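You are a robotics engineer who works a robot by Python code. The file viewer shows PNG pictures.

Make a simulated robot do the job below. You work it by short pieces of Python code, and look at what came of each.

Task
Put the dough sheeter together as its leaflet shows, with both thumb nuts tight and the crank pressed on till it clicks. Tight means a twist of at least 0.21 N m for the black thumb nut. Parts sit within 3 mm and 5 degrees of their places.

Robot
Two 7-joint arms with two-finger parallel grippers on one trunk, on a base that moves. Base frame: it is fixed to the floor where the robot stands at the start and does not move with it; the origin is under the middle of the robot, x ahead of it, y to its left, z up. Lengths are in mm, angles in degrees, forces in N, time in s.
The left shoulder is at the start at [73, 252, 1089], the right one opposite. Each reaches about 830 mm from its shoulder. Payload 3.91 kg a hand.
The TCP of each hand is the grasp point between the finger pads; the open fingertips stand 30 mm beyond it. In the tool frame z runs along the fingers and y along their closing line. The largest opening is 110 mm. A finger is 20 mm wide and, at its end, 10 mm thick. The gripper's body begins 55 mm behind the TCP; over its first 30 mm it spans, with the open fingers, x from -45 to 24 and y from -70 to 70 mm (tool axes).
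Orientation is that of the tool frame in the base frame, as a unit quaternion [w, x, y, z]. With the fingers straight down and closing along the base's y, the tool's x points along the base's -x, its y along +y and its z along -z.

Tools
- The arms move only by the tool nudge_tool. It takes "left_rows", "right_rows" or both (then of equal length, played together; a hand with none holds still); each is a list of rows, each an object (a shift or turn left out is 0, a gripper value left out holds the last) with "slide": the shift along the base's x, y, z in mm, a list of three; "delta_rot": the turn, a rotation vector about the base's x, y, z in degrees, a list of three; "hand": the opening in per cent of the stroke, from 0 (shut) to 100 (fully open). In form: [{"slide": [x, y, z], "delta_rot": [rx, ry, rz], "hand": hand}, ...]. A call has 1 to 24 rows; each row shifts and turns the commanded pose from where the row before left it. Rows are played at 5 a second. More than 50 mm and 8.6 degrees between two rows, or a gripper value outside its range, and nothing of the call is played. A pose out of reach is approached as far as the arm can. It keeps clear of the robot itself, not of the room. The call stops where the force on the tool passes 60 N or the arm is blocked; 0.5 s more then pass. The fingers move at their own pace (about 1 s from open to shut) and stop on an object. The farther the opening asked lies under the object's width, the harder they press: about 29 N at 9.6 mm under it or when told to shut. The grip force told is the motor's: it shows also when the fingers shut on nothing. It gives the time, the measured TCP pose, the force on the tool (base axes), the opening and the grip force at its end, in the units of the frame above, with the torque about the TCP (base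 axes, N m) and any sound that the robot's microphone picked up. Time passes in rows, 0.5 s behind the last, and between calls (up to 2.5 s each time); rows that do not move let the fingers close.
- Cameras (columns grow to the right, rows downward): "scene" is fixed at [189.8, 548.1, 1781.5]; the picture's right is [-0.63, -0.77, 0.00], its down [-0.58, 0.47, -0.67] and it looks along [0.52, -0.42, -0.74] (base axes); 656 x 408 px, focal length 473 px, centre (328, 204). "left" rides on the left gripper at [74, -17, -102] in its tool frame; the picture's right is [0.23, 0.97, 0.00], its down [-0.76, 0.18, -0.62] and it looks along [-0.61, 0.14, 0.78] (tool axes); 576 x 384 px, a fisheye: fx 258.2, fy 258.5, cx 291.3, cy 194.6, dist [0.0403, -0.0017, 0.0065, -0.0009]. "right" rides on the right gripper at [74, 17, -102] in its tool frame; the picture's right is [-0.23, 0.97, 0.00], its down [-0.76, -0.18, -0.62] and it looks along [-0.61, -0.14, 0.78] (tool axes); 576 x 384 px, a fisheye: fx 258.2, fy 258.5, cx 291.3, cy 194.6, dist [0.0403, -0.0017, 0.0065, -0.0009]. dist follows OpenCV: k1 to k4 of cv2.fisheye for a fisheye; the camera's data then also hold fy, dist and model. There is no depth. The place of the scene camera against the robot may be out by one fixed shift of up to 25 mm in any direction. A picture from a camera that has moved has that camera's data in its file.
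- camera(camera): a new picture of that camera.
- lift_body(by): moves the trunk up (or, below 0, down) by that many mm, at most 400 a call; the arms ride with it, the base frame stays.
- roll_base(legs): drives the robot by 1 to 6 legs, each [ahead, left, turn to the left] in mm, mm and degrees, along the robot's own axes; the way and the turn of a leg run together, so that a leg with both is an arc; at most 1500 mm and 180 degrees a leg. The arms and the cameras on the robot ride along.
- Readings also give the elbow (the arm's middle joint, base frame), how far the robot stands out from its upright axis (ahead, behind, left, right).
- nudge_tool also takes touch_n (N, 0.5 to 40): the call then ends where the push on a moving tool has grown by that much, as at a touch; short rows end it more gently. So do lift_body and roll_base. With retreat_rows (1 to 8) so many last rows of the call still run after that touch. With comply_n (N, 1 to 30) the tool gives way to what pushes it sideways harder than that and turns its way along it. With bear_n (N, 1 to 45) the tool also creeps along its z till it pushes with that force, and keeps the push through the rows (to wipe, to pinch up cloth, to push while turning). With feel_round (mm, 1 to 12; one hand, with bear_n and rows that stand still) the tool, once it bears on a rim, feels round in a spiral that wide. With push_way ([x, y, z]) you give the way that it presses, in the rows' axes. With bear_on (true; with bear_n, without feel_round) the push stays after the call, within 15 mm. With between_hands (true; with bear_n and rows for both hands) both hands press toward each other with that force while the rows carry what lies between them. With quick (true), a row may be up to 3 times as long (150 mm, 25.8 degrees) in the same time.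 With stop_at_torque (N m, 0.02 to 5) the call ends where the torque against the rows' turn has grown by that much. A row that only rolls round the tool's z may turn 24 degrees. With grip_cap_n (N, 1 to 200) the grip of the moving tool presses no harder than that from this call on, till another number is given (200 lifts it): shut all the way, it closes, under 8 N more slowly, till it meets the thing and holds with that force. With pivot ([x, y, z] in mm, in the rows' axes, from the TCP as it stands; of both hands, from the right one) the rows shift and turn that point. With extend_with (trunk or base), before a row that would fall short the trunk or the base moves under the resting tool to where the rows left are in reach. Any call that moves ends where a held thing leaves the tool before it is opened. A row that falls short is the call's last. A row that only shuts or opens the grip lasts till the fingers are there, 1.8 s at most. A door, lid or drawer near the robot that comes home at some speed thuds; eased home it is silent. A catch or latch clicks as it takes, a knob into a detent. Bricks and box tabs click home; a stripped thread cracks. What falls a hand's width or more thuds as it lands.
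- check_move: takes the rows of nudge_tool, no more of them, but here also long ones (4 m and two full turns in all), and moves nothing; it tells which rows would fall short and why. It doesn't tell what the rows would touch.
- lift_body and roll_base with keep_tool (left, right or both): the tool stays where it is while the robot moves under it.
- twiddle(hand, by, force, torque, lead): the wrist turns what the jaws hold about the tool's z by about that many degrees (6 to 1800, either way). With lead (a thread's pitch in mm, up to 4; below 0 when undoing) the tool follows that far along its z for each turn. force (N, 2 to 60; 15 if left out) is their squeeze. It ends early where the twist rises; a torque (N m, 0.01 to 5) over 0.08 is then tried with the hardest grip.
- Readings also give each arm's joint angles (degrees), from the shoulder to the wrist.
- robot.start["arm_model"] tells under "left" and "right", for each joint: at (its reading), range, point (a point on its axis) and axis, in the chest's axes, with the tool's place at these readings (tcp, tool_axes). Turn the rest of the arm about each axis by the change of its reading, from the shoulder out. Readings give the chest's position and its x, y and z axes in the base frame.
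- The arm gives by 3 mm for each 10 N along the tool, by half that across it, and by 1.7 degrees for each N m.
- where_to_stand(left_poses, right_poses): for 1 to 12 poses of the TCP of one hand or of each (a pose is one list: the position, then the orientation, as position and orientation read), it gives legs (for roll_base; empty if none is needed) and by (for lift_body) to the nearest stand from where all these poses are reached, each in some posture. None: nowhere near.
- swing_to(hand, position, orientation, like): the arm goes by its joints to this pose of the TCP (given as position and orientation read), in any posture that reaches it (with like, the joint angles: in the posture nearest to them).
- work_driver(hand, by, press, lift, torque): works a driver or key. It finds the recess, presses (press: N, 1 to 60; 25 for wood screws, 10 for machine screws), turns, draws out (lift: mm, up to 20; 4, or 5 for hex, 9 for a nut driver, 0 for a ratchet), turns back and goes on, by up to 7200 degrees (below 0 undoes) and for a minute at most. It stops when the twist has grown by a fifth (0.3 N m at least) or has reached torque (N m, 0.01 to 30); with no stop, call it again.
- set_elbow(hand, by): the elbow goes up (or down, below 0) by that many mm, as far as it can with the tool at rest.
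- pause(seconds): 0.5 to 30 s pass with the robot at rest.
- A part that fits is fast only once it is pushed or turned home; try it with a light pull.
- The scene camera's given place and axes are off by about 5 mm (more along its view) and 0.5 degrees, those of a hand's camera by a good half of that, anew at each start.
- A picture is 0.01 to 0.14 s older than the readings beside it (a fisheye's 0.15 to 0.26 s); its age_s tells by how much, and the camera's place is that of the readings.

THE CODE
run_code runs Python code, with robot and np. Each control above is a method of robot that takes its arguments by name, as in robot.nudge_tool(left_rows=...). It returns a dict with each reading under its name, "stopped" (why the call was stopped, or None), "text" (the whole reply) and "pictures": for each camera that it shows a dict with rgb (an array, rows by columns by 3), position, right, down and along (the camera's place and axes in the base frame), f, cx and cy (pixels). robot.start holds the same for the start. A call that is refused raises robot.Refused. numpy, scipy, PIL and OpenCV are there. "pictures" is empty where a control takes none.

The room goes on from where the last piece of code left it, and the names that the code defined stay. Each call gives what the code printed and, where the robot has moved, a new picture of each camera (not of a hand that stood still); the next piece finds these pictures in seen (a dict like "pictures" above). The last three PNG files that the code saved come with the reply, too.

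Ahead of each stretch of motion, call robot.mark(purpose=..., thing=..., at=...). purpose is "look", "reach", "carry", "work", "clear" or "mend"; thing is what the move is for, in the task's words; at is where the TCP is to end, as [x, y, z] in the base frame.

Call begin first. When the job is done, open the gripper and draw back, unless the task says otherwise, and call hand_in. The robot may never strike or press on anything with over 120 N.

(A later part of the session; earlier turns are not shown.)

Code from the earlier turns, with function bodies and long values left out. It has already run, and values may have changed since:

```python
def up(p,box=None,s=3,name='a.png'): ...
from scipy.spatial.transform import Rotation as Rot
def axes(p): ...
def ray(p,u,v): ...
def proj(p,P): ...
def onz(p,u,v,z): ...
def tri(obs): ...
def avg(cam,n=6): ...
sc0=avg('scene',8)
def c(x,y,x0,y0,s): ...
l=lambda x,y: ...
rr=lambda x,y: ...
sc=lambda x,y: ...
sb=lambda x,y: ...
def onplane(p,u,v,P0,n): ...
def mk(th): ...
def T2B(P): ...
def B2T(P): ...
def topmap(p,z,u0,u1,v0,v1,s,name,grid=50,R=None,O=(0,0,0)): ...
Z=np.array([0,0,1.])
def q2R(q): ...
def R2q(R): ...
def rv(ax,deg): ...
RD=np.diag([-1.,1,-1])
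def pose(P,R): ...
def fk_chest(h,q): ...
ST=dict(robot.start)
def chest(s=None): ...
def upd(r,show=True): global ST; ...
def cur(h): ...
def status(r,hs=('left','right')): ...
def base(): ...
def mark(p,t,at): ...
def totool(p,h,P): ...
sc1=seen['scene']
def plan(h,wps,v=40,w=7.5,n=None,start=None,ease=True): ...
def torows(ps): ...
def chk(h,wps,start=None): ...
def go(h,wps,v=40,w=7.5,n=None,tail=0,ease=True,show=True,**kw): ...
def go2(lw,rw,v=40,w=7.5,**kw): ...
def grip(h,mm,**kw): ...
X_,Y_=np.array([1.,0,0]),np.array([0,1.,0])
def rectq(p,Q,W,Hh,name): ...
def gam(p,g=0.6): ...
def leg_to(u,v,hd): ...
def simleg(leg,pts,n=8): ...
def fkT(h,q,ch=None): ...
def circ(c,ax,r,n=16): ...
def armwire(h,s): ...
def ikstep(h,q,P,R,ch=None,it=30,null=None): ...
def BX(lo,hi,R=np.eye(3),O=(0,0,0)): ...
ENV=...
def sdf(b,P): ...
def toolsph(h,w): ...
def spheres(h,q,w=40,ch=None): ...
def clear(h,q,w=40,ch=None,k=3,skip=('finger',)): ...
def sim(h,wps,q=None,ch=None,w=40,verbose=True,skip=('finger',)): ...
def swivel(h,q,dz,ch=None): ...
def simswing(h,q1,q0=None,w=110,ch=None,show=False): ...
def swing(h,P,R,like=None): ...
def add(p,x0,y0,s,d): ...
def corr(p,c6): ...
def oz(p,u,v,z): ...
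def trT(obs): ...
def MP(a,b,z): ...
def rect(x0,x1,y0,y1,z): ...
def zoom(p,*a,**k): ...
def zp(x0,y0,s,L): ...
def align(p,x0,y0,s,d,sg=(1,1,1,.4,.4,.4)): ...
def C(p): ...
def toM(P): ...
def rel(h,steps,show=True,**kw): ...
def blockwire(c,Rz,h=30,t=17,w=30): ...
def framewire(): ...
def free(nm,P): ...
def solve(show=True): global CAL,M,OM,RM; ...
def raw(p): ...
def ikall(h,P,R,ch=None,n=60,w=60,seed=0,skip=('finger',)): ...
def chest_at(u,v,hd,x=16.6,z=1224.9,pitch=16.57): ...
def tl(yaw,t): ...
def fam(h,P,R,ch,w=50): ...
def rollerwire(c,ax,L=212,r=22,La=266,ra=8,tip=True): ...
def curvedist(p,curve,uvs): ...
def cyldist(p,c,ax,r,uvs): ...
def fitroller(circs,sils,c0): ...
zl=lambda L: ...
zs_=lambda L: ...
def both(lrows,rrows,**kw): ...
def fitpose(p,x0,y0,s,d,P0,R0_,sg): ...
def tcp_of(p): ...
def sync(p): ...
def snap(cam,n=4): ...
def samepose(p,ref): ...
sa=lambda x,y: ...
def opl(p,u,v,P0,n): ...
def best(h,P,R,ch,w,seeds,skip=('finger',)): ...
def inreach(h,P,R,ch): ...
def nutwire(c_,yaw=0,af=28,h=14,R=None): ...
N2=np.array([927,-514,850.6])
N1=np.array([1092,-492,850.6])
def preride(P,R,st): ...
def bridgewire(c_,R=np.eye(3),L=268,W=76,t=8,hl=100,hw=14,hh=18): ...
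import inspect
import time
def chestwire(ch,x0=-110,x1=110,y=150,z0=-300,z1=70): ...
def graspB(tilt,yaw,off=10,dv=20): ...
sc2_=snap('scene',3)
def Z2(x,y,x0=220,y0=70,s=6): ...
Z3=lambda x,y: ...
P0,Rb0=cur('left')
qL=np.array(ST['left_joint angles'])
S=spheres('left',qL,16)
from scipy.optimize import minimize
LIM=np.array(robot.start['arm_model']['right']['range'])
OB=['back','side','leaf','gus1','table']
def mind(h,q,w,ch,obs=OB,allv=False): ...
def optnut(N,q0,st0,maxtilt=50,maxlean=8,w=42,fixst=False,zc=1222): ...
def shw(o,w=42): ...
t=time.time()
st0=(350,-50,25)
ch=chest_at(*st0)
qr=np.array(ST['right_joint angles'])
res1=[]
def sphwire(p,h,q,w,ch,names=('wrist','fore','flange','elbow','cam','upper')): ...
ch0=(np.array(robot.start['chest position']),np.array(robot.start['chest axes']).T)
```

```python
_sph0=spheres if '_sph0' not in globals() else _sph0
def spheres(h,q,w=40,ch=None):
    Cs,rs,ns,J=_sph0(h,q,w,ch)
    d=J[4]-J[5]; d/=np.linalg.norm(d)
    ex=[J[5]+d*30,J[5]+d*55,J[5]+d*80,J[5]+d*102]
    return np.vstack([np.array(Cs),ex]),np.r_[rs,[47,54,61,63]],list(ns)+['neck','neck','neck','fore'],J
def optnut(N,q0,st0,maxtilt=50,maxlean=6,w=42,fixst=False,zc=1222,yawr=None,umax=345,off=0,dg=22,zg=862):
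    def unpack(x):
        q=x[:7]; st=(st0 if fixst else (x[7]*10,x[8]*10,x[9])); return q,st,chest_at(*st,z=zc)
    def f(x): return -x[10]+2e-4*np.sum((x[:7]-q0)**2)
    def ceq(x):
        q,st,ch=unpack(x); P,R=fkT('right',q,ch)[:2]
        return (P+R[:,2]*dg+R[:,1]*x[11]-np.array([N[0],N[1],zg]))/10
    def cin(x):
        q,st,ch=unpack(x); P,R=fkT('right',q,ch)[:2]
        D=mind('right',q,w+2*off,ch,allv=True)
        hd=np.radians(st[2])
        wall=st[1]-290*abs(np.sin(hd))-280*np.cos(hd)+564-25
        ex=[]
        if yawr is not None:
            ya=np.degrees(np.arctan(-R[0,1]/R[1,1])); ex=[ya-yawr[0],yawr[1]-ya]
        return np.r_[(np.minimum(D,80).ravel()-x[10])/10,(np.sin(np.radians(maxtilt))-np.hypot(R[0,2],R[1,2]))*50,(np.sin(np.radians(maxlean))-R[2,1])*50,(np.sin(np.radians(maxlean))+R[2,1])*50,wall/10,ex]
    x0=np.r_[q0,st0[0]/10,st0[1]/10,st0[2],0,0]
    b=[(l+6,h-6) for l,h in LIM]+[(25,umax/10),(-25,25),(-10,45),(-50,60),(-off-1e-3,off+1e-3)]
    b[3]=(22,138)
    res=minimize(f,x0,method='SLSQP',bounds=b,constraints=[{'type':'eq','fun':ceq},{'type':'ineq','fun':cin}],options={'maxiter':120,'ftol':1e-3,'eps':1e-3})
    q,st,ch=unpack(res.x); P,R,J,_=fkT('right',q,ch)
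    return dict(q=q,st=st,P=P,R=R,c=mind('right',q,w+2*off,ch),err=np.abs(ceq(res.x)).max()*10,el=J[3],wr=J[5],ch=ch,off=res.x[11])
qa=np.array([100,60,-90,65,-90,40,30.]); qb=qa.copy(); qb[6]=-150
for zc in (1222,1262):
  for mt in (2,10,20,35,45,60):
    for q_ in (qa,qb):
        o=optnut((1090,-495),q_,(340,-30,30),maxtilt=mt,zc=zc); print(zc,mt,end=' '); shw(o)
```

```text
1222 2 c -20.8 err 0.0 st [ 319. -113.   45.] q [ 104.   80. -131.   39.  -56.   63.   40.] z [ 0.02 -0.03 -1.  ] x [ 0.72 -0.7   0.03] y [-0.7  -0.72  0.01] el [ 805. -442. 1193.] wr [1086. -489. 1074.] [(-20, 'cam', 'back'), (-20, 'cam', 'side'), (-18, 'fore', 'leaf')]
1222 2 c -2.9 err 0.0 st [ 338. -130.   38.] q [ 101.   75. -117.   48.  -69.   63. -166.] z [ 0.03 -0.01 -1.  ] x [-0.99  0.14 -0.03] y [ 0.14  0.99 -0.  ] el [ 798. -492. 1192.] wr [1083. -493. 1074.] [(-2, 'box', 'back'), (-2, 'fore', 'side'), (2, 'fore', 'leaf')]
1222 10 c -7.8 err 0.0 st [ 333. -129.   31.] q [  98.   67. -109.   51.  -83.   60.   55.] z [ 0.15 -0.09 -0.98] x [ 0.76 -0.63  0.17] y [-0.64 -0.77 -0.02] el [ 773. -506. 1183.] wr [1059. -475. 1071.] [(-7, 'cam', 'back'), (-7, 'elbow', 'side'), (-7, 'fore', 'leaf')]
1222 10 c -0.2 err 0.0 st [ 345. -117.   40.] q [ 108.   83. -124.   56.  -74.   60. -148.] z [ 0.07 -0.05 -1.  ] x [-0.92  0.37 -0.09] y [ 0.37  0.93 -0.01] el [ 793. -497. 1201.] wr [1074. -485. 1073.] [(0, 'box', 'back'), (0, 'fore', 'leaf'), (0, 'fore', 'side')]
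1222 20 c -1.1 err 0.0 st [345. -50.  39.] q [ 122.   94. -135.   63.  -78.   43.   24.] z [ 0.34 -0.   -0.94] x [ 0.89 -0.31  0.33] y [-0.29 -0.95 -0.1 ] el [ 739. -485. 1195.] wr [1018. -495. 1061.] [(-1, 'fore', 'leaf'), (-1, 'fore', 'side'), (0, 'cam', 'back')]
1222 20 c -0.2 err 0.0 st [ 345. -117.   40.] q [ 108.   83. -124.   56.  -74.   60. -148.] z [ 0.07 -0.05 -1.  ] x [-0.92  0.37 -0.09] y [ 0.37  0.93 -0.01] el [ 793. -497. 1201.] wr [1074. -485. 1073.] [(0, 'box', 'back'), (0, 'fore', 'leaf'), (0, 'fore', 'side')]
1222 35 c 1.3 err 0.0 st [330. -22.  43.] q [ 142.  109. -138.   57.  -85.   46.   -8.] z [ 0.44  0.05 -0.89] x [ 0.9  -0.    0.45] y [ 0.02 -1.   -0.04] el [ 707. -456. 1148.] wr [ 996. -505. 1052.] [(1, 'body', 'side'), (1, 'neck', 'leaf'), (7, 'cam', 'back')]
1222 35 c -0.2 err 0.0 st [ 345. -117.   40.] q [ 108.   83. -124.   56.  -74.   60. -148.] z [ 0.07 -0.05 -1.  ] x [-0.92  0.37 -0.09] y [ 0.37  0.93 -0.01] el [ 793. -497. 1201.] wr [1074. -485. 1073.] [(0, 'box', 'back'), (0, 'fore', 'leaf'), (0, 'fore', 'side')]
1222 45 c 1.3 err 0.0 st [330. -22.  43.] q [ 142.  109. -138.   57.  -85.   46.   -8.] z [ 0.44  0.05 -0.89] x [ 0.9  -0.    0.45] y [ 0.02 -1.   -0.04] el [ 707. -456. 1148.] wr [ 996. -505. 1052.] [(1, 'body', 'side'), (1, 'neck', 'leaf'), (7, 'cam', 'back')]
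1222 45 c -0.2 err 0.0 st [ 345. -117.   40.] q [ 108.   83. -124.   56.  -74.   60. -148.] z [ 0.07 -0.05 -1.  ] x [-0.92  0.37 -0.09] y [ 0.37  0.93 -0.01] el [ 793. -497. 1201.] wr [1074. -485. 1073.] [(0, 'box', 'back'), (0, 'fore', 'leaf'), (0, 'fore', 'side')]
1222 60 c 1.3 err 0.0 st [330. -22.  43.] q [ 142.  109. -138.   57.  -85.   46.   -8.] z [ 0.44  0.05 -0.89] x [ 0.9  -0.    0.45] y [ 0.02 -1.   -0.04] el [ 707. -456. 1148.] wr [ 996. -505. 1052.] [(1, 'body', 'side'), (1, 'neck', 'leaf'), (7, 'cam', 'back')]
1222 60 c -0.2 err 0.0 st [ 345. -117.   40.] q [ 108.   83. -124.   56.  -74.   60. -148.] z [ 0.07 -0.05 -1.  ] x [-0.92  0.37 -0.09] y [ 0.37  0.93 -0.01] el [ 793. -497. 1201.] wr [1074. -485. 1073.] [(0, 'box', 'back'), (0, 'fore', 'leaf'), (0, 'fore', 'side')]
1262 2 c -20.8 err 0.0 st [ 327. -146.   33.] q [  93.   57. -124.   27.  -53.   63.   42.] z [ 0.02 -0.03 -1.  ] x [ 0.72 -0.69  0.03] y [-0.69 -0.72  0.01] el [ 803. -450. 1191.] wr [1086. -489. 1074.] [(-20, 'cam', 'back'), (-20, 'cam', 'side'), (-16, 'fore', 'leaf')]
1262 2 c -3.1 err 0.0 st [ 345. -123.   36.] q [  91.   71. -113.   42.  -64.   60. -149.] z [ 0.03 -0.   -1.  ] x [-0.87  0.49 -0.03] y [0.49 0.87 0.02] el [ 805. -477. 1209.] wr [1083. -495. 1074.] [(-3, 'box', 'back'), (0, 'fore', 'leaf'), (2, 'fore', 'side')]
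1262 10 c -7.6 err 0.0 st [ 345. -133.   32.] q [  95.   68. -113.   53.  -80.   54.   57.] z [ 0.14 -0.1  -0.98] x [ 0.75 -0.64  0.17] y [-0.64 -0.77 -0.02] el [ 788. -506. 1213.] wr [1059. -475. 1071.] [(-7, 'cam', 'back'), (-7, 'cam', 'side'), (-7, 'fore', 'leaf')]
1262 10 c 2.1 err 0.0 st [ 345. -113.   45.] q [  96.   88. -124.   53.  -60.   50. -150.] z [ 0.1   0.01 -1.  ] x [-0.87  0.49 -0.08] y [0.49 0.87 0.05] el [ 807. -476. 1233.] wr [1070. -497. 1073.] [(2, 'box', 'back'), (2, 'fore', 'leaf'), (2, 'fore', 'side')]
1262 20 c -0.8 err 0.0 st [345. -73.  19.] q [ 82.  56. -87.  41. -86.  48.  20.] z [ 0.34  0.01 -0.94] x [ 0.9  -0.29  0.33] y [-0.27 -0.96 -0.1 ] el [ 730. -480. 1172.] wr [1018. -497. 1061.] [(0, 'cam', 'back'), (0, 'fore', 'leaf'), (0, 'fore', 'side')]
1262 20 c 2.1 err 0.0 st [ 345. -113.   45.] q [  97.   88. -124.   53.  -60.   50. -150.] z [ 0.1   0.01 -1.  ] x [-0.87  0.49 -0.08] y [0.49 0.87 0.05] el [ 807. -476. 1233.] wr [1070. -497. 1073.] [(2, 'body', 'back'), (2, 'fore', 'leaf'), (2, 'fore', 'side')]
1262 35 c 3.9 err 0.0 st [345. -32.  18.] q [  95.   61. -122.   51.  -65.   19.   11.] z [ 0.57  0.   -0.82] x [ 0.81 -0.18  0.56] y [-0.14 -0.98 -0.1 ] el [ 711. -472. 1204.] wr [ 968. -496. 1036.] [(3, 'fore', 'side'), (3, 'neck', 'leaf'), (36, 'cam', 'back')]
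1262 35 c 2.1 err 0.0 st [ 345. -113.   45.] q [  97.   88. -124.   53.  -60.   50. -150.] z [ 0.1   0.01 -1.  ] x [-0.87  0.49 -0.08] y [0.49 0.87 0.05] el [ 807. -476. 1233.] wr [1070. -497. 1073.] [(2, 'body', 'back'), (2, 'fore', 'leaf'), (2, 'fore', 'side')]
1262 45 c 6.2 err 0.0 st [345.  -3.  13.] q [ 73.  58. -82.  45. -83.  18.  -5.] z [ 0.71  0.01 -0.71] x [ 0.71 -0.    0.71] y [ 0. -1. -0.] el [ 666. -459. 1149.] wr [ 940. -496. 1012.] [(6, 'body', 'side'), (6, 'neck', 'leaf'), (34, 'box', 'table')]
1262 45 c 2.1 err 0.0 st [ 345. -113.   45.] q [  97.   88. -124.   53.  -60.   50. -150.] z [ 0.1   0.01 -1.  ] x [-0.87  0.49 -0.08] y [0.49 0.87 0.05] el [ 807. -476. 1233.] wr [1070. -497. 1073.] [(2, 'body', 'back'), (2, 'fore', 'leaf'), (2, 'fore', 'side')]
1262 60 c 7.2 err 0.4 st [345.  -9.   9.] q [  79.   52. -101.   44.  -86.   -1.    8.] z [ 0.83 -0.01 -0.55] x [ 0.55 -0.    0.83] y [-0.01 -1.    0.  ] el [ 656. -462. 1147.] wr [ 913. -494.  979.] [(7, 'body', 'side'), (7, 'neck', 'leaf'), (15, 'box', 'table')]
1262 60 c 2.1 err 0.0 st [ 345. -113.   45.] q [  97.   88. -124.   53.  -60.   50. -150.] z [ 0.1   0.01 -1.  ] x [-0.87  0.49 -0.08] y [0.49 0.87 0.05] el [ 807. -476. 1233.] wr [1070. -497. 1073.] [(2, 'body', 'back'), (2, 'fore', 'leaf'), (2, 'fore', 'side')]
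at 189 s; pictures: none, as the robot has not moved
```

```python
RF=rv(Z,180)@RD   # camera far, table aligned
def Rn(tilt,az=0,yaw=0): return rv(Z,az)@rv(Y_,-tilt)@rv(Z,yaw)@RF
def ik(h,q,P,R,ch=None,it=8):
    o=ikstep(h,q,P,R,ch,it); return o[0] if isinstance(o,tuple) else o
def track(h,q,wps,ch,w,step=12,obs=None,det=False):
    obs=obs or OB
    P0,R0=fkT(h,q,ch)[:2]; out=[]
    for P1,R1 in wps:
        rvv=Rot.from_matrix(R1@R0.T).as_rotvec()
        n=int(max(np.linalg.norm(P1-P0)/step,np.degrees(np.linalg.norm(rvv))/4,1))+1
        m=(1e9,); q6=1e9; e=0
        for t in np.linspace(0,1,n+1)[1:]:
            P=P0+(P1-P0)*t; R=Rot.from_rotvec(rvv*t).as_matrix()@R0
            q=ik(h,q,P,R,ch)
            e=max(e,np.linalg.norm(fkT(h,q,ch)[0]-P))
            D=mind(h,q,w,ch,obs,allv=True)
            if D.min()<m[0]:
                i,j=np.unravel_index(D.argmin(),D.shape); m=(round(D.min(),1),obs[i],spheres(h,q,w,ch)[2][j])
            q6=min(q6,abs(q[5]))
        out.append((m,round(q6),round(e,1),q.round(),fkT(h,q,ch)[2][3].round()))
        if det: print(P1.round(),out[-1])
        P0,R0=P1,R1
    return q,out
from scipy.spatial.transform import Rotation as Rot
def n1path(T,az=0,vv=-491):
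    R=Rn(T,az); G=np.array([1090,vv,862.])-R[:,2]*22
    dv=-499-(G-190*R[:,2])[1]
    return [(G,R),(G+[-30,dv,35],R),(np.array([1062,G[1]+dv-2,1020.]),R),(np.array([1066,G[1]+dv-2,1075.]),R),(np.array([1060,-440,1130.]),R),(np.array([1000,-300,1170.]),R)]
res=[]
t=time.time()
for T in (45,52):
 for st in [(345,0,15),(345,30,20),(345,60,28),(345,-30,10),(345,20,28),(370,0,8),(345,-20,22)]:
  ch=chest_at(*st,z=1222)
  wps=n1path(T,2)
  qg=ik('right',np.array([73,58,-82,45,-83,18,-5.]),*wps[0],ch,60)
  for dz in (-60,-30,0,30,60):
    q=swivel('right',qg,dz,ch); q=q[0] if isinstance(q,tuple) else q
    _,o=track('right',q,wps,ch,46)
    print(T,st,dz,q.round(),[x[0] for x in o if x[0][0]==min(y[0][0] for y in o)][0],[x[0][0] for x in o],min(x[1] for x in o),max(x[2] for x in o))
print(time.time()-t)
```

```text
-129.   65.  -90.    8.   22.] (np.float64(-39.8), 'side', 'elbow') [np.float64(-5.2), np.float64(-27.9), np.float64(-38.8), np.float64(-39.8), np.float64(-39.4), np.float64(-35.8)] 8 0.2
45 (345, -20, 22) 60 [ 114.   72. -147.   65.  -78.    3.   17.] (np.float64(-39.8), 'side', 'elbow') [np.float64(-0.4), np.float64(-25.3), np.float64(-38.7), np.float64(-39.8), np.float64(-39.4), np.float64(-35.9)] 3 0.2
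52 (345, 0, 15) -60 [  48.   61.  -36.   58. -110.   24.   -1.] (np.float64(-21.1), 'side', 'elbow') [np.float64(0.6), np.float64(-15.3), np.float64(-21.0), np.float64(-21.1), np.float64(-20.0), np.float64(-15.6)] 24 0.2
52 (345, 0, 15) -30 [  59.   66.  -60.   58. -102.   17.    5.] (np.float64(-25.8), 'side', 'elbow') [np.float64(-3.2), np.float64(-18.6), np.float64(-25.2), np.float64(-25.8), np.float64(-25.4), np.float64(-22.6)] 17 0.2
52 (345, 0, 15) 0 [ 75.  67. -87.  58. -94.  10.   9.] (np.float64(-27.1), 'side', 'elbow') [np.float64(-3.3), np.float64(-17.9), np.float64(-25.8), np.float64(-27.1), np.float64(-27.1), np.float64(-25.6)] 10 0.2
52 (345, 0, 15) 30 [  92.   66. -116.   58.  -75.    2.    3.] (np.float64(-21.6), 'side', 'elbow') [np.float64(0.3), np.float64(-8.1), np.float64(-16.7), np.float64(-20.6), np.float64(-21.4), np.float64(-21.6)] 2 0.2
52 (345, 0, 15) 60 [  95.   65. -122.   58.  -43.    1.  -26.] (np.float64(-21.6), 'side', 'elbow') [np.float64(1.5), np.float64(-8.1), np.float64(-16.7), np.float64(-20.6), np.float64(-21.4), np.float64(-21.6)] 1 0.2
52 (345, 30, 20) -60 [ 33.  65. -20.  56. -98.  24. -13.] (np.float64(-10.3), 'side', 'fore') [np.float64(6.8), np.float64(-5.2), np.float64(-9.8), np.float64(-10.3), np.float64(-5.7), np.float64(0.1)] 19 0.2
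52 (345, 30, 20) -30 [ 42.  71. -42.  56. -86.  16. -12.] (np.float64(-10.3), 'side', 'fore') [np.float64(6.1), np.float64(-5.6), np.float64(-9.7), np.float64(-10.3), np.float64(-5.7), np.float64(-1.8)] 12 0.2
52 (345, 30, 20) 0 [ 61.  75. -73.  56. -66.   9. -20.] (np.float64(-10.3), 'side', 'fore') [np.float64(5.9), np.float64(-4.4), np.float64(-9.6), np.float64(-10.3), np.float64(-5.7), np.float64(-1.6)] 7 0.2
52 (345, 30, 20) 30 [  88.   74. -113.   56.    3.    5.  -75.] (np.float64(-10.2), 'side', 'fore') [np.float64(7.0), np.float64(-0.4), np.float64(-9.1), np.float64(-10.2), np.float64(-5.7), np.float64(-1.2)] 1 0.1
52 (345, 30, 20) 60 [ 107.   69. -147.   56.   70.   11. -128.] (np.float64(-8.1), 'side', 'fore') [np.float64(2.9), np.float64(0.0), np.float64(-8.0), np.float64(-8.1), np.float64(-5.2), np.float64(-1.1)] 1 2.6
52 (345, 60, 28) -60 [  3.  68.   7.  54. -79.  23. -30.] (np.float64(1.5), 'leaf', 'neck') [np.float64(1.5), np.float64(5.0), np.float64(2.9), np.float64(2.6), np.float64(9.0), np.float64(23.2)] 19 0.2
52 (345, 60, 28) -30 [  3.  75.  -7.  54. -58.  16. -38.] (np.float64(2.6), 'side', 'fore') [np.float64(2.9), np.float64(5.0), np.float64(3.0), np.float64(2.6), np.float64(8.1), np.float64(23.2)] 10 0.2
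52 (345, 60, 28) 0 [ 14.  82. -32.  54. -20.  11. -63.] (np.float64(2.5), 'leaf', 'neck') [np.float64(2.5), np.float64(5.0), np.float64(3.0), np.float64(2.6), np.float64(8.1), np.float64(23.2)] 7 0.1
52 (345, 60, 28) 30 [  81.   84. -114.   54.   38.   13. -106.] (np.float64(-0.3), 'leaf', 'neck') [np.float64(-0.3), np.float64(5.0), np.float64(3.0), np.float64(2.7), np.float64(10.9), np.float64(23.2)] 1 0.1
52 (345, 60, 28) 60 [ 105.   82. -146.   54.   57.   16. -117.] (np.float64(-2.5), 'leaf', 'neck') [np.float64(-2.5), np.float64(5.0), np.float64(3.0), np.float64(2.7), np.float64(10.9), np.float64(23.2)] 1 0.1
52 (345, -30, 10) -60 [  58.   54.  -46.   57. -119.   26.    7.] (np.float64(-39.4), 'side', 'elbow') [np.float64(-6.7), np.float64(-33.2), np.float64(-39.4), np.float64(-39.3), np.float64(-37.9), np.float64(-30.0)] 26 0.1
52 (345, -30, 10) -30 [  68.   57.  -67.   57. -114.   19.   15.] (np.float64(-47.3), 'side', 'elbow') [np.float64(-10.9), np.float64(-40.4), np.float64(-46.9), np.float64(-47.3), np.float64(-46.4), np.float64(-40.3)] 19 0.2
52 (345, -30, 10) 0 [  80.   59.  -90.   57. -111.   13.   25.] (np.float64(-50.2), 'side', 'elbow') [np.float64(-11.5), np.float64(-41.7), np.float64(-49.1), np.float64(-50.2), np.float64(-49.9), np.float64(-45.1)] 13 0.1
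52 (345, -30, 10) 30 [  93.   57. -114.   57. -116.    6.   43.] (np.float64(-49.4), 'side', 'elbow') [np.float64(-8.5), np.float64(-39.4), np.float64(-47.4), np.float64(-49.4), np.float64(-49.3), np.float64(-45.4)] 6 0.2
52 (345, -30, 10) 60 [ 100.   55. -129.   57. -164.    2.  100.] (np.float64(-32.5), 'side', 'elbow') [np.float64(-4.0), np.float64(-23.2), np.float64(-28.0), np.float64(-32.5), np.float64(-31.8), np.float64(-24.9)] 2 0.2
52 (345, 20, 28) -60 [  35.   86.  -60.   64. -163.   -2.   88.] (np.float64(-11.6), 'side', 'fore') [np.float64(4.9), np.float64(-6.1), np.float64(-11.3), np.float64(-11.6), np.float64(-6.9), np.float64(-2.5)] 1 0.1
52 (345, 20, 28) -30 [  35.   86.  -60.   64. -163.   -2.   88.] (np.float64(-11.6), 'side', 'fore') [np.float64(4.9), np.float64(-6.1), np.float64(-11.3), np.float64(-11.6), np.float64(-6.9), np.float64(-2.5)] 1 0.1
52 (345, 20, 28) 0 [  71.   86.  -99.   64. -124.   -4.   52.] (np.float64(-2.4), 'side', 'fore') [np.float64(6.0), np.float64(-2.1), np.float64(-2.4), np.float64(-0.9), np.float64(6.9), np.float64(23.2)] 0 0.2
52 (345, 20, 28) 30 [ 112.   84. -147.   64. -102.   -8.   37.] (np.float64(-9.6), 'side', 'fore') [np.float64(6.2), np.float64(-4.5), np.float64(-8.3), np.float64(-9.6), np.float64(-4.9), np.float64(0.1)] 1 0.2
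52 (345, 20, 28) 60 [ 112.   84. -147.   64. -102.   -8.   37.] (np.float64(-9.6), 'side', 'fore') [np.float64(6.2), np.float64(-4.5), np.float64(-8.3), np.float64(-9.6), np.float64(-4.9), np.float64(0.1)] 1 0.2
52 (370, 0, 8) -60 [  57.   55.  -45.   58. -114.   25.    1.] (np.float64(-24.5), 'side', 'elbow') [np.float64(-1.3), np.float64(-18.0), np.float64(-24.4), np.float64(-24.5), np.float64(-23.6), np.float64(-18.7)] 25 0.1
52 (370, 0, 8) -30 [  67.   59.  -66.   58. -108.   19.    8.] (np.float64(-31.8), 'side', 'elbow') [np.float64(-5.5), np.float64(-24.9), np.float64(-31.3), np.float64(-31.8), np.float64(-31.3), np.float64(-27.8)] 19 0.2
52 (370, 0, 8) 0 [  79.   60.  -89.   58. -102.   12.   15.] (np.float64(-34.5), 'side', 'elbow') [np.float64(-6.4), np.float64(-26.2), np.float64(-33.4), np.float64(-34.5), np.float64(-34.5), np.float64(-32.1)] 12 0.1
52 (370, 0, 8) 30 [  93.   59. -114.   58.  -99.    5.   25.] (np.float64(-34.3), 'side', 'elbow') [np.float64(-3.6), np.float64(-24.5), np.float64(-32.4), np.float64(-34.2), np.float64(-34.3), np.float64(-32.6)] 5 0.2
52 (370, 0, 8) 60 [  99.   57. -126.   58. -126.    1.   59.] (np.float64(-23.3), 'side', 'elbow') [np.float64(-0.8), np.float64(-19.7), np.float64(-20.1), np.float64(-23.3), np.float64(-23.1), np.float64(-19.9)] 1 0.2
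52 (345, -20, 22) -60 [  26.   70.  -23.   68. -118.   20.   16.] (np.float64(-41.1), 'side', 'elbow') [np.float64(-12.2), np.float64(-38.5), np.float64(-41.1), np.float64(-26.5), np.float64(-15.8), np.float64(2.9)] 12 0.2
52 (345, -20, 22) -30 [  38.   75.  -45.   68. -119.   14.   28.] (np.float64(-43.8), 'side', 'elbow') [np.float64(-14.1), np.float64(-37.0), np.float64(-42.4), np.float64(-43.6), np.float64(-43.8), np.float64(-43.0)] 14 0.1
52 (345, -20, 22) 0 [  64.   78.  -80.   68. -130.    8.   49.] (np.float64(-45.8), 'side', 'elbow') [np.float64(-12.8), np.float64(-34.9), np.float64(-43.8), np.float64(-45.7), np.float64(-45.8), np.float64(-43.3)] 8 0.0
52 (345, -20, 22) 30 [  89.   78. -113.   68. -164.    5.   91.] (np.float64(-46.2), 'side', 'elbow') [np.float64(-9.9), np.float64(-31.6), np.float64(-44.6), np.float64(-46.2), np.float64(-46.1), np.float64(-43.0)] 5 0.0
52 (345, -20, 22) 60 [  89.   78. -113.   68. -164.    5.   91.] (np.float64(-46.2), 'side', 'elbow') [np.float64(-9.9), np.float64(-31.6), np.float64(-44.6), np.float64(-46.2), np.float64(-46.1), np.float64(-43.0)] 5 0.0
5.851897239685059
at 189 s; pictures: none, as the robot has not moved
```

```python
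def WP(W,T,az=0,yaw=0,lean=0):
    R=rv(X_,lean)@Rn(T,az,yaw); return (np.array(W,float)+190*R[:,2],R)
def n1path(T,az=2,vv=-491):
    R=Rn(T,az); G=np.array([1090,vv,862.])-R[:,2]*22
    W=G-190*R[:,2]
    return [(G,R),WP((W[0]+14,-499,1060),40,2),WP((W[0]+26,-499,1130),36,2),WP((W[0]+32,-495,1230),34,2),WP((1000,-380,1300),30,0),WP((950,-250,1370),25,0)]
def summ(o):
    m=min(o,key=lambda x:x[0][0])[0]
    return (float(m[0]),m[1],m[2],[int(round(x[0][0])) for x in o],min(x[1] for x in o),float(max(x[2] for x in o)))
res=[]
t=time.time()
for T in (42,47):
 for hd in (5,12,18,24,30):
  for vv in (-20,0,20,40,60,80,100):
   st=(345 if hd>10 else 370,vv,hd)
   ch=chest_at(*st,z=1222)
   wps=n1path(T,2)
   qg=ik('right',np.array([73,58,-82,45,-83,18,-5.]),*wps[0],ch,60)
   if np.linalg.norm(fkT('right',qg,ch)[0]-wps[0][0])>1 or qg[3]<30 or qg[3]>60: continue
   for dz in (-60,-30,0,30):
    q=swivel('right',qg,dz,ch); q=q[0] if isinstance(q,tuple) else q
    _,o=track('right',q,wps,ch,46)
    res.append((summ(o),T,st,dz,q.round()))
res.sort(key=lambda x:-x[0][0])
for x in res[:25]: print(x)
print(time.time()-t)
```

```text
((2.4, 'back', 'cam', [2, 3, 4, 5, 2, 6], 42, 0.2), 42, (370, 0, 5), -60, array([  65.,   45.,  -40.,   48., -117.,   42.,   -8.]))
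((2.4, 'back', 'cam', [3, 4, 4, 5, 2, 6], 29, 0.2), 42, (370, 20, 5), 0, array([ 82.,  51., -82.,  43., -84.,  29., -11.]))
((2.4, 'side', 'fore', [5, 4, 2, 2, 2, 6], 34, 0.2), 42, (345, 0, 12), -30, array([  68.,   57.,  -58.,   48., -101.,   34.,   -5.]))
((2.4, 'back', 'cam', [5, 4, 3, 3, 2, 6], 19, 0.2), 42, (345, 0, 12), 30, array([  93.,   58., -111.,   48.,  -65.,   19.,   -9.]))
((2.4, 'back', 'cam', [3, 4, 4, 5, 2, 6], 17, 0.2), 42, (345, 20, 18), 30, array([  93.,   69., -114.,   52.,  -56.,   17.,  -17.]))
((2.4, 'leaf', 'neck', [2, 3, 4, 4, 2, 6], 12, 0.1), 42, (345, 20, 24), 30, array([ 103.,   77., -131.,   58.,  -43.,   12.,  -25.]))
((2.4, 'back', 'cam', [5, 4, 3, 3, 2, 6], 29, 0.2), 47, (370, 20, 5), -30, array([  70.,   51.,  -58.,   47., -100.,   29.,  -10.]))
((2.4, 'back', 'cam', [6, 4, 4, 4, 2, 6], 15, 0.2), 47, (370, 20, 5), 30, array([  91.,   52., -108.,   47.,  -61.,   15.,  -16.]))
((2.4, 'back', 'cam', [6, 4, 3, 3, 2, 6], 21, 0.2), 47, (345, 20, 12), 0, array([ 75.,  60., -79.,  47., -80.,  21., -12.]))
((2.4, 'back', 'cam', [5, 4, 4, 5, 2, 6], 14, 0.2), 47, (345, 20, 12), 30, array([  89.,   60., -108.,   47.,  -54.,   14.,  -22.]))
((2.4, 'back', 'cam', [6, 4, 3, 3, 2, 6], 10, 0.2), 47, (345, 20, 18), 30, array([  92.,   70., -115.,   55.,  -50.,   10.,  -23.]))
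((2.4, 'back', 'cam', [2, 4, 4, 5, 2, 6], 13, 0.2), 47, (345, 40, 18), 30, array([  88.,   70., -110.,   50.,  -37.,   13.,  -37.]))
((2.4, 'back', 'cam', [4, 4, 4, 5, 2, 6], 21, 0.2), 47, (345, 40, 30), -60, array([ -8.,  74.,   8.,  59., -80.,  21., -17.]))
((2.4, 'back', 'cam', [4, 4, 4, 5, 2, 6], 14, 0.2), 47, (345, 40, 30), -30, array([ -9.,  81.,  -5.,  59., -58.,  14., -27.]))
((2.3, 'back', 'cam', [4, 4, 4, 4, 2, 6], 31, 0.2), 42, (345, 20, 18), -30, array([ 58.,  67., -52.,  52., -93.,  31.,  -8.]))
((2.3, 'back', 'cam', [4, 4, 3, 3, 2, 6], 24, 0.2), 42, (345, 20, 18), 0, array([ 74.,  70., -81.,  52., -79.,  24.,  -9.]))
((2.3, 'back', 'cam', [4, 4, 3, 3, 2, 6], 33, 0.2), 42, (345, 20, 24), -60, array([ 28.,  70., -18.,  58., -99.,  33.,  -6.]))
((2.3, 'back', 'cam', [4, 4, 4, 5, 2, 6], 28, 0.2), 47, (345, 20, 12), -30, array([ 64.,  57., -53.,  47., -97.,  28., -12.]))
((2.3, 'back', 'cam', [5, 4, 3, 3, 2, 6], 31, 0.2), 47, (345, 20, 18), -60, array([  43.,   63.,  -27.,   55., -104.,   31.,   -9.]))
((2.3, 'back', 'cam', [3, 4, 4, 5, 2, 6], 26, 0.2), 47, (345, 40, 18), -30, array([ 52.,  67., -45.,  50., -88.,  26., -17.]))
((2.3, 'back', 'cam', [4, 4, 4, 5, 2, 6], 19, 0.2), 47, (345, 40, 18), 0, array([ 67.,  70., -74.,  50., -69.,  19., -20.]))
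((2.3, 'back', 'cam', [3, 4, 4, 5, 2, 6], 28, 0.2), 47, (345, 40, 24), -60, array([ 23.,  69., -12.,  55., -93.,  28., -15.]))
((2.3, 'back', 'cam', [5, 4, 4, 5, 2, 6], 21, 0.2), 47, (345, 40, 24), -30, array([ 32.,  76., -35.,  55., -78.,  21., -16.]))
((2.3, 'back', 'cam', [4, 4, 4, 5, 2, 6], 14, 0.0), 47, (345, 40, 24), 0, array([ 58.,  80., -73.,  55., -56.,  14., -26.]))
((2.2, 'leaf', 'neck', [2, 3, 4, 5, 2, 6], 41, 0.2), 42, (345, 0, 12), -60, array([  59.,   52.,  -34.,   48., -114.,   41.,   -9.]))
14.053716897964478
at 189 s; pictures: none, as the robot has not moved
```

```python
for st in [(345,25,15),(345,60,15),(330,100,10)]:
  ch=chest_at(*st,z=1222)
  for yaw,off in ((0,22),(22.5,22),(67.5,0),(90,0),(112.5,0),(157.5,22),(180,22)):
    R=Rn(0,0,yaw)
    q_=ik('right',np.array([80,60,-70,60,-85,70,0.-yaw]),np.array([927,-500,884.]),R,ch,60)
    ya=np.degrees(np.arctan(-R[0,1]/R[1,1]))
    o=optnut((927,-514),q_,st,maxtilt=1.5,fixst=True,yawr=None if yaw==90 else (ya-2,ya+2),off=off); print(st,yaw,'off %.0f'%o['off'],end=' '); shw(o,42+2*off)
```

```text
(345, 25, 15) 0 off 22 c 3.9 err 0.0 st [345  25  15] q [ 77.  72. -75.  61. -92.  75.   5.] z [-0.03 -0.01 -1.  ] x [ 1.   -0.04 -0.03] y [-0.03 -1.    0.01] el [ 637. -476. 1159.] wr [ 933. -491. 1074.] [(3, 'fore', 'side'), (3, 'wrist', 'leaf'), (70, 'body', 'gus1')]
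(345, 25, 15) 22.5 off 22 c 2.0 err 0.0 st [345  25  15] q [ 76.  75. -75.  66. -92.  74. -15.] z [-0.01 -0.02 -1.  ] x [ 0.94  0.35 -0.02] y [ 0.35 -0.94  0.02] el [ 626. -485. 1163.] wr [ 922. -488. 1073.] [(2, 'body', 'leaf'), (2, 'fore', 'side'), (67, 'body', 'gus1')]
(345, 25, 15) 67.5 off 0 c -8.2 err 0.0 st [345  25  15] q [ 76.  73. -75.  59. -92.  74. -65.] z [-0.01 -0.03 -1.  ] x [ 0.41  0.91 -0.03] y [ 0.91 -0.41  0.  ] el [ 634. -479. 1160.] wr [ 929. -509. 1074.] [(-8, 'fore', 'side'), (22, 'wrist', 'leaf'), (67, 'cam', 'gus1')]
(345, 25, 15) 90 off -0 c -8.2 err 0.0 st [345  25  15] q [ 76.  73. -75.  59. -92.  74. -88.] z [-0.01 -0.03 -1.  ] x [ 0.03  1.   -0.03] y [ 1.   -0.03 -0.01] el [ 634. -479. 1160.] wr [ 929. -509. 1074.] [(-8, 'fore', 'side'), (22, 'wrist', 'leaf'), (46, 'cam', 'gus1')]
(345, 25, 15) 112.5 off -0 c -8.2 err 0.0 st [345  25  15] q [  76.   73.  -75.   59.  -92.   74. -110.] z [-0.01 -0.03 -1.  ] x [-0.36  0.93 -0.02] y [ 0.93  0.36 -0.02] el [ 634. -479. 1160.] wr [ 929. -509. 1074.] [(-8, 'fore', 'side'), (0, 'cam', 'leaf'), (46, 'cam', 'gus1')]
(345, 25, 15) 157.5 off -20 c 3.5 err 0.0 st [345  25  15] q [  77.   73.  -75.   62.  -93.   73. -156.] z [ 0.01 -0.02 -1.  ] x [-0.94  0.35 -0.02] y [ 0.35  0.94 -0.02] el [ 635. -478. 1160.] wr [ 931. -490. 1074.] [(3, 'cam', 'leaf'), (3, 'fore', 'side'), (68, 'body', 'gus1')]
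(345, 25, 15) 180 off -22 c -6.7 err 6.4 st [345  25  15] q [  86.   75.  -89.   68.  -90.   70. -166.] z [ 0.02 -0.03 -1.  ] x [-0.99  0.1  -0.02] y [ 0.1   0.99 -0.03] el [ 629. -485. 1177.] wr [ 921. -478. 1076.] [(-6, 'wrist', 'leaf'), (7, 'fore', 'side'), (60, 'body', 'gus1')]
(345, 60, 15) 0 off 22 c 8.6 err 0.0 st [345  60  15] q [ 75.  74. -74.  56. -89.  72.  -4.] z [ 0.02  0.01 -1.  ] x [1.   0.   0.02] y [ 0.   -1.   -0.01] el [ 630. -447. 1160.] wr [ 922. -494. 1074.] [(8, 'body', 'leaf'), (8, 'body', 'side'), (71, 'body', 'gus1')]
(345, 60, 15) 22.5 off 22 c 6.5 err 0.0 st [345  60  15] q [ 75.  76. -75.  60. -90.  71. -26.] z [ 0.02 -0.02 -1.  ] x [0.91 0.41 0.01] y [ 0.41 -0.91  0.02] el [ 621. -453. 1165.] wr [ 914. -491. 1073.] [(6, 'body', 'side'), (6, 'wrist', 'leaf'), (69, 'body', 'gus1')]
(345, 60, 15) 67.5 off 0 c 1.7 err 0.0 st [345  60  15] q [ 76.  72. -74.  51. -90.  74. -73.] z [-0.   -0.03 -1.  ] x [ 0.41  0.91 -0.02] y [ 0.91 -0.41  0.01] el [ 638. -440. 1157.] wr [ 927. -508. 1074.] [(1, 'box', 'side'), (21, 'wrist', 'leaf'), (67, 'cam', 'gus1')]
(345, 60, 15) 90 off -0 c 3.3 err 0.0 st [345  60  15] q [ 77.  71. -74.  50. -90.  75. -95.] z [-0.01 -0.02 -1.  ] x [ 0.04  1.   -0.02] y [ 1.   -0.04 -0.01] el [ 640. -438. 1157.] wr [ 929. -509. 1074.] [(3, 'fore', 'side'), (22, 'wrist', 'leaf'), (47, 'cam', 'gus1')]
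(345, 60, 15) 112.5 off -0 c 1.1 err 0.0 st [345  60  15] q [  77.   71.  -74.   49.  -90.   75. -118.] z [-0.02 -0.02 -1.  ] x [-0.35  0.94 -0.01] y [ 0.94  0.35 -0.02] el [ 642. -437. 1156.] wr [ 930. -510. 1074.] [(1, 'box', 'side'), (1, 'cam', 'leaf'), (46, 'cam', 'gus1')]
(345, 60, 15) 157.5 off -22 c 5.2 err 0.0 st [345  60  15] q [  76.   72.  -74.   54.  -90.   73. -164.] z [ 0.03  0.   -1.  ] x [-0.94  0.35 -0.02] y [0.35 0.94 0.01] el [ 637. -441. 1158.] wr [ 929. -494. 1074.] [(5, 'body', 'side'), (5, 'cam', 'leaf'), (69, 'body', 'gus1')]
(345, 60, 15) 180 off -22 c -16.1 err 12.7 st [345  60  15] q [  89.   77.  -94.   67.  -90.   67. -166.] z [ 0.04 -0.07 -1.  ] x [-0.99  0.14 -0.05] y [ 0.14  0.99 -0.07] el [ 622. -455. 1183.] wr [ 911. -464. 1076.] [(-16, 'wrist', 'leaf'), (26, 'body', 'side'), (49, 'body', 'gus1')]
(330, 100, 10) 0 off 22 c 8.6 err 0.0 st [330 100  10] q [ 84.  54. -72.  24. -94.  77. -22.] z [ 0.02  0.01 -1.  ] x [1.   0.   0.02] y [ 0.   -1.   -0.01] el [ 655. -355. 1141.] wr [ 922. -494. 1074.] [(8, 'body', 'side'), (8, 'wrist', 'leaf'), (71, 'body', 'gus1')]
(330, 100, 10) 22.5 off 22 c 6.5 err 0.0 st [330 100  10] q [ 82.  59. -72.  34. -94.  76. -41.] z [ 0.02 -0.02 -1.  ] x [0.91 0.41 0.01] y [ 0.41 -0.91  0.02] el [ 635. -377. 1142.] wr [ 914. -491. 1073.] [(6, 'body', 'side'), (6, 'wrist', 'leaf'), (69, 'body', 'gus1')]
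(330, 100, 10) 67.5 off 0 c 1.9 err 1.7 st [330 100  10] q [ 87.  55. -83.  22. -87.  72. -93.] z [ 0.06 -0.04 -1.  ] x [ 0.35  0.94 -0.02] y [ 0.93 -0.35  0.07] el [ 655. -357. 1147.] wr [ 916. -506. 1075.] [(1, 'box', 'side'), (21, 'wrist', 'leaf'), (59, 'cam', 'gus1')]
(330, 100, 10) 90 off 0 c 2.1 err 1.5 st [330 100  10] q [  90.   55.  -97.   22.  -75.   70. -127.] z [ 0.05 -0.04 -1.  ] x [-0.22  0.97 -0.05] y [0.97 0.23 0.04] el [ 657. -357. 1153.] wr [ 915. -507. 1075.] [(2, 'box', 'side'), (2, 'cam', 'leaf'), (43, 'cam', 'gus1')]
(330, 100, 10) 112.5 off 0 c -6.2 err 0.9 st [330 100  10] q [  87.   55.  -83.   22.  -87.   72. -134.] z [ 0.06 -0.04 -1.  ] x [-0.35  0.94 -0.06] y [0.94 0.35 0.04] el [ 655. -357. 1146.] wr [ 915. -506. 1074.] [(-6, 'cam', 'leaf'), (2, 'box', 'side'), (45, 'cam', 'gus1')]
(330, 100, 10) 157.5 off -22 c -0.3 err 12.3 st [330 100  10] q [  86.   58.  -81.   33.  -90.   75. -166.] z [ 0.02 -0.03 -1.  ] x [-0.86  0.5  -0.03] y [ 0.5   0.86 -0.01] el [ 643. -372. 1150.] wr [ 921. -485. 1078.] [(0, 'wrist', 'leaf'), (11, 'body', 'side'), (59, 'cam', 'gus1')]
(330, 100, 10) 180 off -22 c -27.4 err 24.2 st [330 100  10] q [  95.   69. -101.   59.  -90.   66. -166.] z [ 0.07 -0.12 -0.99] x [-0.98  0.2  -0.09] y [ 0.2   0.97 -0.11] el [ 603. -411. 1182.] wr [ 893. -444. 1079.] [(-27, 'flange', 'leaf'), (34, 'body', 'gus1'), (40, 'body', 'side')]
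at 189 s; pictures: none, as the robot has not moved
```

```python
def keepsim(h,q,P,R,st0,st1,w,n=12,ride=None):
    for t in np.linspace(0,1,n+1)[1:]:
        st=np.array(st0)*(1-t)+np.array(st1)*t; ch=chest_at(*st,z=1222)
        q=ik(h,q,P,R,ch,15)
    return q
STN=(345,45,18); chN=chest_at(*STN,z=1222)
Rbm=rv(Z,0.4-3.5)@Rb0
P1=np.array([860,250,1125.])
q=sim('left',[(P1,Rbm)],w=16)
q=keepsim('left',q,P1,Rbm,(336,22,-43),STN,16); print(q.round(),fkT('left',q,chN)[2][3].round())
q=sim('left',[(MP(0,80,1135),Rbm),(MP(0,44,1125),Rbm),(MP(0,44,1085),Rbm)],q=q,ch=chN,w=16)
qr=np.array(ST['right_joint angles']); Pr,Rr,J,_=fkT('right',qr,chN); print(Pr.round(),Rr.round(2),J[3].round())
for st in [(345,45,18),(345,55,20),(345,50,15),(345,60,24)]:
    ch=chest_at(*st,z=1222); print(st)
    pre=[(np.array([720,-130,1150.]),RF)]
    w1=n1path(47)[::-1]
    q,o=track('right',qr,pre+w1,ch,46,det=True)
    q,o=track('right',qr,pre+w1[:3],ch,46)
    q,o=track('right',q,[WP((965,-498,1140),25,1),WP((935,-495,1100),6,0),WP((927,-494,1074),0,0)],ch,84,det=True)
```

```text
l [860.0, 250.0, 1125.0] q [75, 135, -77, 116, 161, -60, -91] err 0.0 el [580.0, 490.0, 1337.0] path (55, 'body', 'back') end [(129, 'upper', 'studL'), (151, 'upper', 'cheekL')]
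[ 89.  17. -50.  67. 106. -91. -60.] [ 578.  467. 1139.]
l [626.0, 201.0, 1135.0] q [74, 40, -44, 129, 108, -77, -26] err 0.2 el [467.0, 558.0, 1091.0] path (79, 'body', 'studL') end [(80, 'body', 'studL'), (104, 'body', 'cheekL')]
l [626.0, 165.0, 1125.0] q [75, 35, -49, 130, 102, -75, -21] err 0.2 el [489.0, 538.0, 1084.0] path (65, 'cam', 'studL') end [(65, 'cam', 'studL'), (83, 'cam', 'cheekL')]
l [626.0, 165.0, 1085.0] q [70, 37, -51, 130, 98, -73, -25] err 0.2 el [471.0, 540.0, 1063.0] path (30, 'body', 'studL') end [(30, 'body', 'studL'), (54, 'body', 'cheekL')]
[ 709.  171. 1150.] [[ 0.95  0.32  0.01]
 [ 0.32 -0.95 -0.  ]
 [ 0.01  0.   -1.  ]] [ 779. -123. 1282.]
(345, 45, 18)
[ 720. -130. 1150.] ((np.float64(74.9), 'side', 'elbow'), 100, np.float64(0.2), array([116.,  68., -73., 136., -68., 105.,  89.]), array([ 688., -423., 1249.]))
[1030. -250. 1198.] ((np.float64(39.7), 'leaf', 'finger'), 93, np.float64(0.0), array([ 115.,   63.,  -75.,   83., -104.,   93.,   35.]), array([ 709., -400., 1250.]))
[1095. -380. 1135.] ((np.float64(2.3), 'back', 'cam'), 75, np.float64(0.0), array([ 108.,   66.,  -75.,   60., -104.,   75.,   12.]), array([ 701., -411., 1228.]))
[1073. -491. 1072.] ((np.float64(5.1), 'back', 'cam'), 61, np.float64(0.0), array([ 98.,  75., -75.,  54., -93.,  61.,  -6.]), array([ 663., -446., 1208.]))
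[1073. -495.  976.] ((np.float64(4.2), 'side', 'body'), 45, np.float64(0.2), array([ 85.,  74., -77.,  52., -85.,  45.,  -9.]), array([ 661., -445., 1180.]))
[1071. -495.  914.] ((np.float64(4.3), 'side', 'body'), 32, np.float64(0.0), array([ 76.,  72., -77.,  50., -77.,  32., -14.]), array([ 662., -441., 1156.]))
[1074. -492.  877.] ((np.float64(2.8), 'leaf', 'neck'), 20, np.float64(0.0), array([ 67.,  70., -73.,  48., -67.,  20., -23.]), array([ 660., -435., 1131.]))
[1045. -497.  968.] ((np.float64(4.3), 'side', 'body'), 57, np.float64(0.1), array([ 88.,  74., -79.,  52., -87.,  57.,  -7.]), array([ 664., -444., 1183.]))
[ 955. -495.  911.] ((np.float64(4.7), 'side', 'body'), 58, np.float64(0.2), array([ 84.,  79., -83.,  61., -86.,  68.,  -1.]), array([ 640., -461., 1183.]))
[ 927. -494.  884.] ((np.float64(6.6), 'side', 'fore'), 68, np.float64(0.1), array([ 81.,  79., -85.,  61., -84.,  70.,  -0.]), array([ 638., -462., 1178.]))
(345, 55, 20)
[ 720. -130. 1150.] ((np.float64(76.6), 'side', 'elbow'), 100, np.float64(0.2), array([116.,  74., -72., 138., -67., 106.,  88.]), array([ 683., -421., 1245.]))
[1030. -250. 1198.] ((np.float64(39.7), 'leaf', 'finger'), 93, np.float64(0.0), array([ 115.,   68.,  -74.,   84., -104.,   93.,   34.]), array([ 708., -396., 1246.]))
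[1095. -380. 1135.] ((np.float64(2.3), 'back', 'cam'), 75, np.float64(0.0), array([ 108.,   70.,  -75.,   61., -103.,   75.,   11.]), array([ 701., -405., 1227.]))
[1073. -491. 1072.] ((np.float64(5.1), 'back', 'cam'), 61, np.float64(0.0), array([ 98.,  78., -75.,  53., -91.,  61.,  -8.]), array([ 665., -437., 1210.]))
[1073. -495.  976.] ((np.float64(4.2), 'side', 'body'), 44, np.float64(0.0), array([ 85.,  77., -78.,  52., -81.,  44., -12.]), array([ 664., -436., 1185.]))
[1071. -495.  914.] ((np.float64(4.3), 'side', 'body'), 31, np.float64(0.0), array([ 75.,  75., -79.,  50., -71.,  31., -18.]), array([ 666., -431., 1162.]))
[1074. -492.  877.] ((np.float64(1.0), 'leaf', 'neck'), 19, np.float64(0.0), array([ 64.,  73., -74.,  48., -58.,  19., -30.]), array([ 664., -425., 1137.]))
[1045. -497.  968.] ((np.float64(4.3), 'side', 'body'), 56, np.float64(0.1), array([ 87.,  77., -80.,  51., -84.,  56.,  -9.]), array([ 667., -434., 1188.]))
[ 955. -495.  911.] ((np.float64(4.7), 'side', 'body'), 57, np.float64(0.2), array([ 83.,  82., -85.,  60., -83.,  67.,  -3.]), array([ 642., -451., 1188.]))
[ 927. -494.  884.] ((np.float64(7.2), 'side', 'body'), 67, np.float64(0.1), array([ 80.,  82., -87.,  61., -82.,  68.,  -3.]), array([ 642., -451., 1183.]))
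(345, 50, 15)
[ 720. -130. 1150.] ((np.float64(75.8), 'side', 'elbow'), 100, np.float64(0.2), array([115.,  65., -73., 134., -69., 105.,  87.]), array([ 677., -422., 1250.]))
[1030. -250. 1198.] ((np.float64(39.7), 'leaf', 'finger'), 92, np.float64(0.0), array([ 115.,   59.,  -75.,   79., -104.,   92.,   33.]), array([ 703., -393., 1253.]))
[1095. -380. 1135.] ((np.float64(2.3), 'back', 'cam'), 74, np.float64(0.0), array([ 109.,   60.,  -75.,   55., -103.,   74.,    9.]), array([ 700., -399., 1230.]))
[1073. -491. 1072.] ((np.float64(5.1), 'back', 'cam'), 62, np.float64(0.0), array([ 99.,  69., -73.,  49., -94.,  62.,  -9.]), array([ 665., -435., 1205.]))
[1073. -495.  976.] ((np.float64(4.2), 'side', 'body'), 47, np.float64(0.2), array([ 86.,  68., -74.,  47., -87.,  47., -12.]), array([ 662., -434., 1171.]))
[1071. -495.  914.] ((np.float64(4.3), 'side', 'body'), 35, np.float64(0.0), array([ 76.,  66., -72.,  45., -80.,  35., -17.]), array([ 660., -429., 1143.]))
[1074. -492.  877.] ((np.float64(0.5), 'leaf', 'neck'), 24, np.float64(0.0), array([ 68.,  63., -68.,  43., -72.,  24., -26.]), array([ 656., -423., 1117.]))
[1045. -497.  968.] ((np.float64(4.3), 'side', 'body'), 59, np.float64(0.1), array([ 89.,  67., -76.,  46., -89.,  59.,  -9.]), array([ 666., -432., 1176.]))
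[ 955. -495.  911.] ((np.float64(4.7), 'side', 'body'), 60, np.float64(0.2), array([ 84.,  73., -81.,  57., -88.,  70.,  -2.]), array([ 638., -453., 1173.]))
[ 927. -494.  884.] ((np.float64(7.2), 'side', 'body'), 71, np.float64(0.1), array([ 81.,  73., -82.,  57., -87.,  72.,  -2.]), array([ 635., -454., 1167.]))
(345, 60, 24)
[ 720. -130. 1150.] ((np.float64(78.2), 'side', 'elbow'), 100, np.float64(0.2), array([117.,  81., -71., 141., -65., 107.,  88.]), array([ 683., -420., 1240.]))
[1030. -250. 1198.] ((np.float64(39.7), 'leaf', 'finger'), 94, np.float64(0.0), array([ 114.,   75.,  -73.,   88., -104.,   94.,   34.]), array([ 711., -396., 1241.]))
[1095. -380. 1135.] ((np.float64(2.3), 'back', 'cam'), 75, np.float64(0.0), array([ 108.,   77.,  -75.,   65., -102.,   75.,   11.]), array([ 702., -406., 1226.]))
[1073. -491. 1072.] ((np.float64(5.1), 'back', 'cam'), 59, np.float64(0.0), array([ 99.,  86., -78.,  56., -88.,  59.,  -9.]), array([ 665., -434., 1215.]))
[1073. -495.  976.] ((np.float64(4.2), 'side', 'body'), 41, np.float64(0.0), array([ 86.,  84., -85.,  54., -74.,  41., -14.]), array([ 668., -432., 1197.]))
[1071. -495.  914.] ((np.float64(4.3), 'side', 'body'), 27, np.float64(0.0), array([ 77.,  82., -88.,  52., -60.,  27., -23.]), array([ 674., -425., 1179.]))
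[1074. -492.  877.] ((np.float64(-0.2), 'leaf', 'neck'), 16, np.float64(0.0), array([ 63.,  79., -81.,  50., -38.,  16., -43.]), array([ 676., -420., 1155.]))
[1045. -497.  968.] ((np.float64(4.3), 'side', 'body'), 54, np.float64(0.2), array([ 88.,  84., -85.,  54., -79.,  54., -10.]), array([ 670., -430., 1199.]))
[ 955. -495.  911.] ((np.float64(4.7), 'side', 'body'), 55, np.float64(0.2), array([ 84.,  88., -90.,  62., -79.,  64.,  -4.]), array([ 648., -444., 1201.]))
[ 927. -494.  884.] ((np.float64(7.2), 'side', 'body'), 64, np.float64(0.1), array([ 81.,  88., -92.,  63., -77.,  65.,  -4.]), array([ 649., -444., 1197.]))
at 189 s; pictures: none, as the robot has not moved
```

```python
P1=np.array([878,245,1115.])
print(chk('left',[(P1,Rbm)]))
mark('carry','bridge',MP(0,44,1085))
r=go('left',[(P1,Rbm)],v=26)
if not r['stopped']:
    r=robot.roll_base(legs=[leg_to(*STN)],keep_tool='left'); upd(r)
    print(r['stopped'],base())
```

```text
CHK left every row is in reach
{'stopped': None, 'text': 'every row is in reach', 'every row is in reach': '', 'pictures': {}}
t 191.3 stopped: None | left joints allow a turn about the tool's z of: [110.0, -260.0]
  l P [ 877.6  247.3 1113.5] z [ 0.01 -0.78 -0.63] y [1.   0.01 0.  ] F [-0.4 -0.1 -4.1] T [ 0.24 -0.03  0.  ] w 15.8 g 29.0 el [ 594.  506. 1269.] q [92, 130, -82, 114, 147, -64, -78]
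t 200.2 stopped: None | 
  l P [ 877.7  246.3 1114.2] z [ 0.01 -0.78 -0.63] y [ 1.    0.01 -0.  ] F [ 0.4 -0.4 -4.3] T [0.18 0.01 0.02] w 15.8 g 28.9 el [ 584.  478. 1186.] q [99, 19, -71, 61, 123, -80, -68]
  r P [ 710.9  174.3 1147.5] z [ 0. -0. -1.] y [ 0.32 -0.95  0.  ] F [-0.5  0.1  0.1] T [ 0.03 -0.   -0.01] w 41.5 g 0.1 el [ 783. -120. 1281.] q [117, 12, -80, 101, -78, 100, 90]
None (array([347.57,  43.76]), 18.5)
at 200 s; pictures: scene, right, left
```

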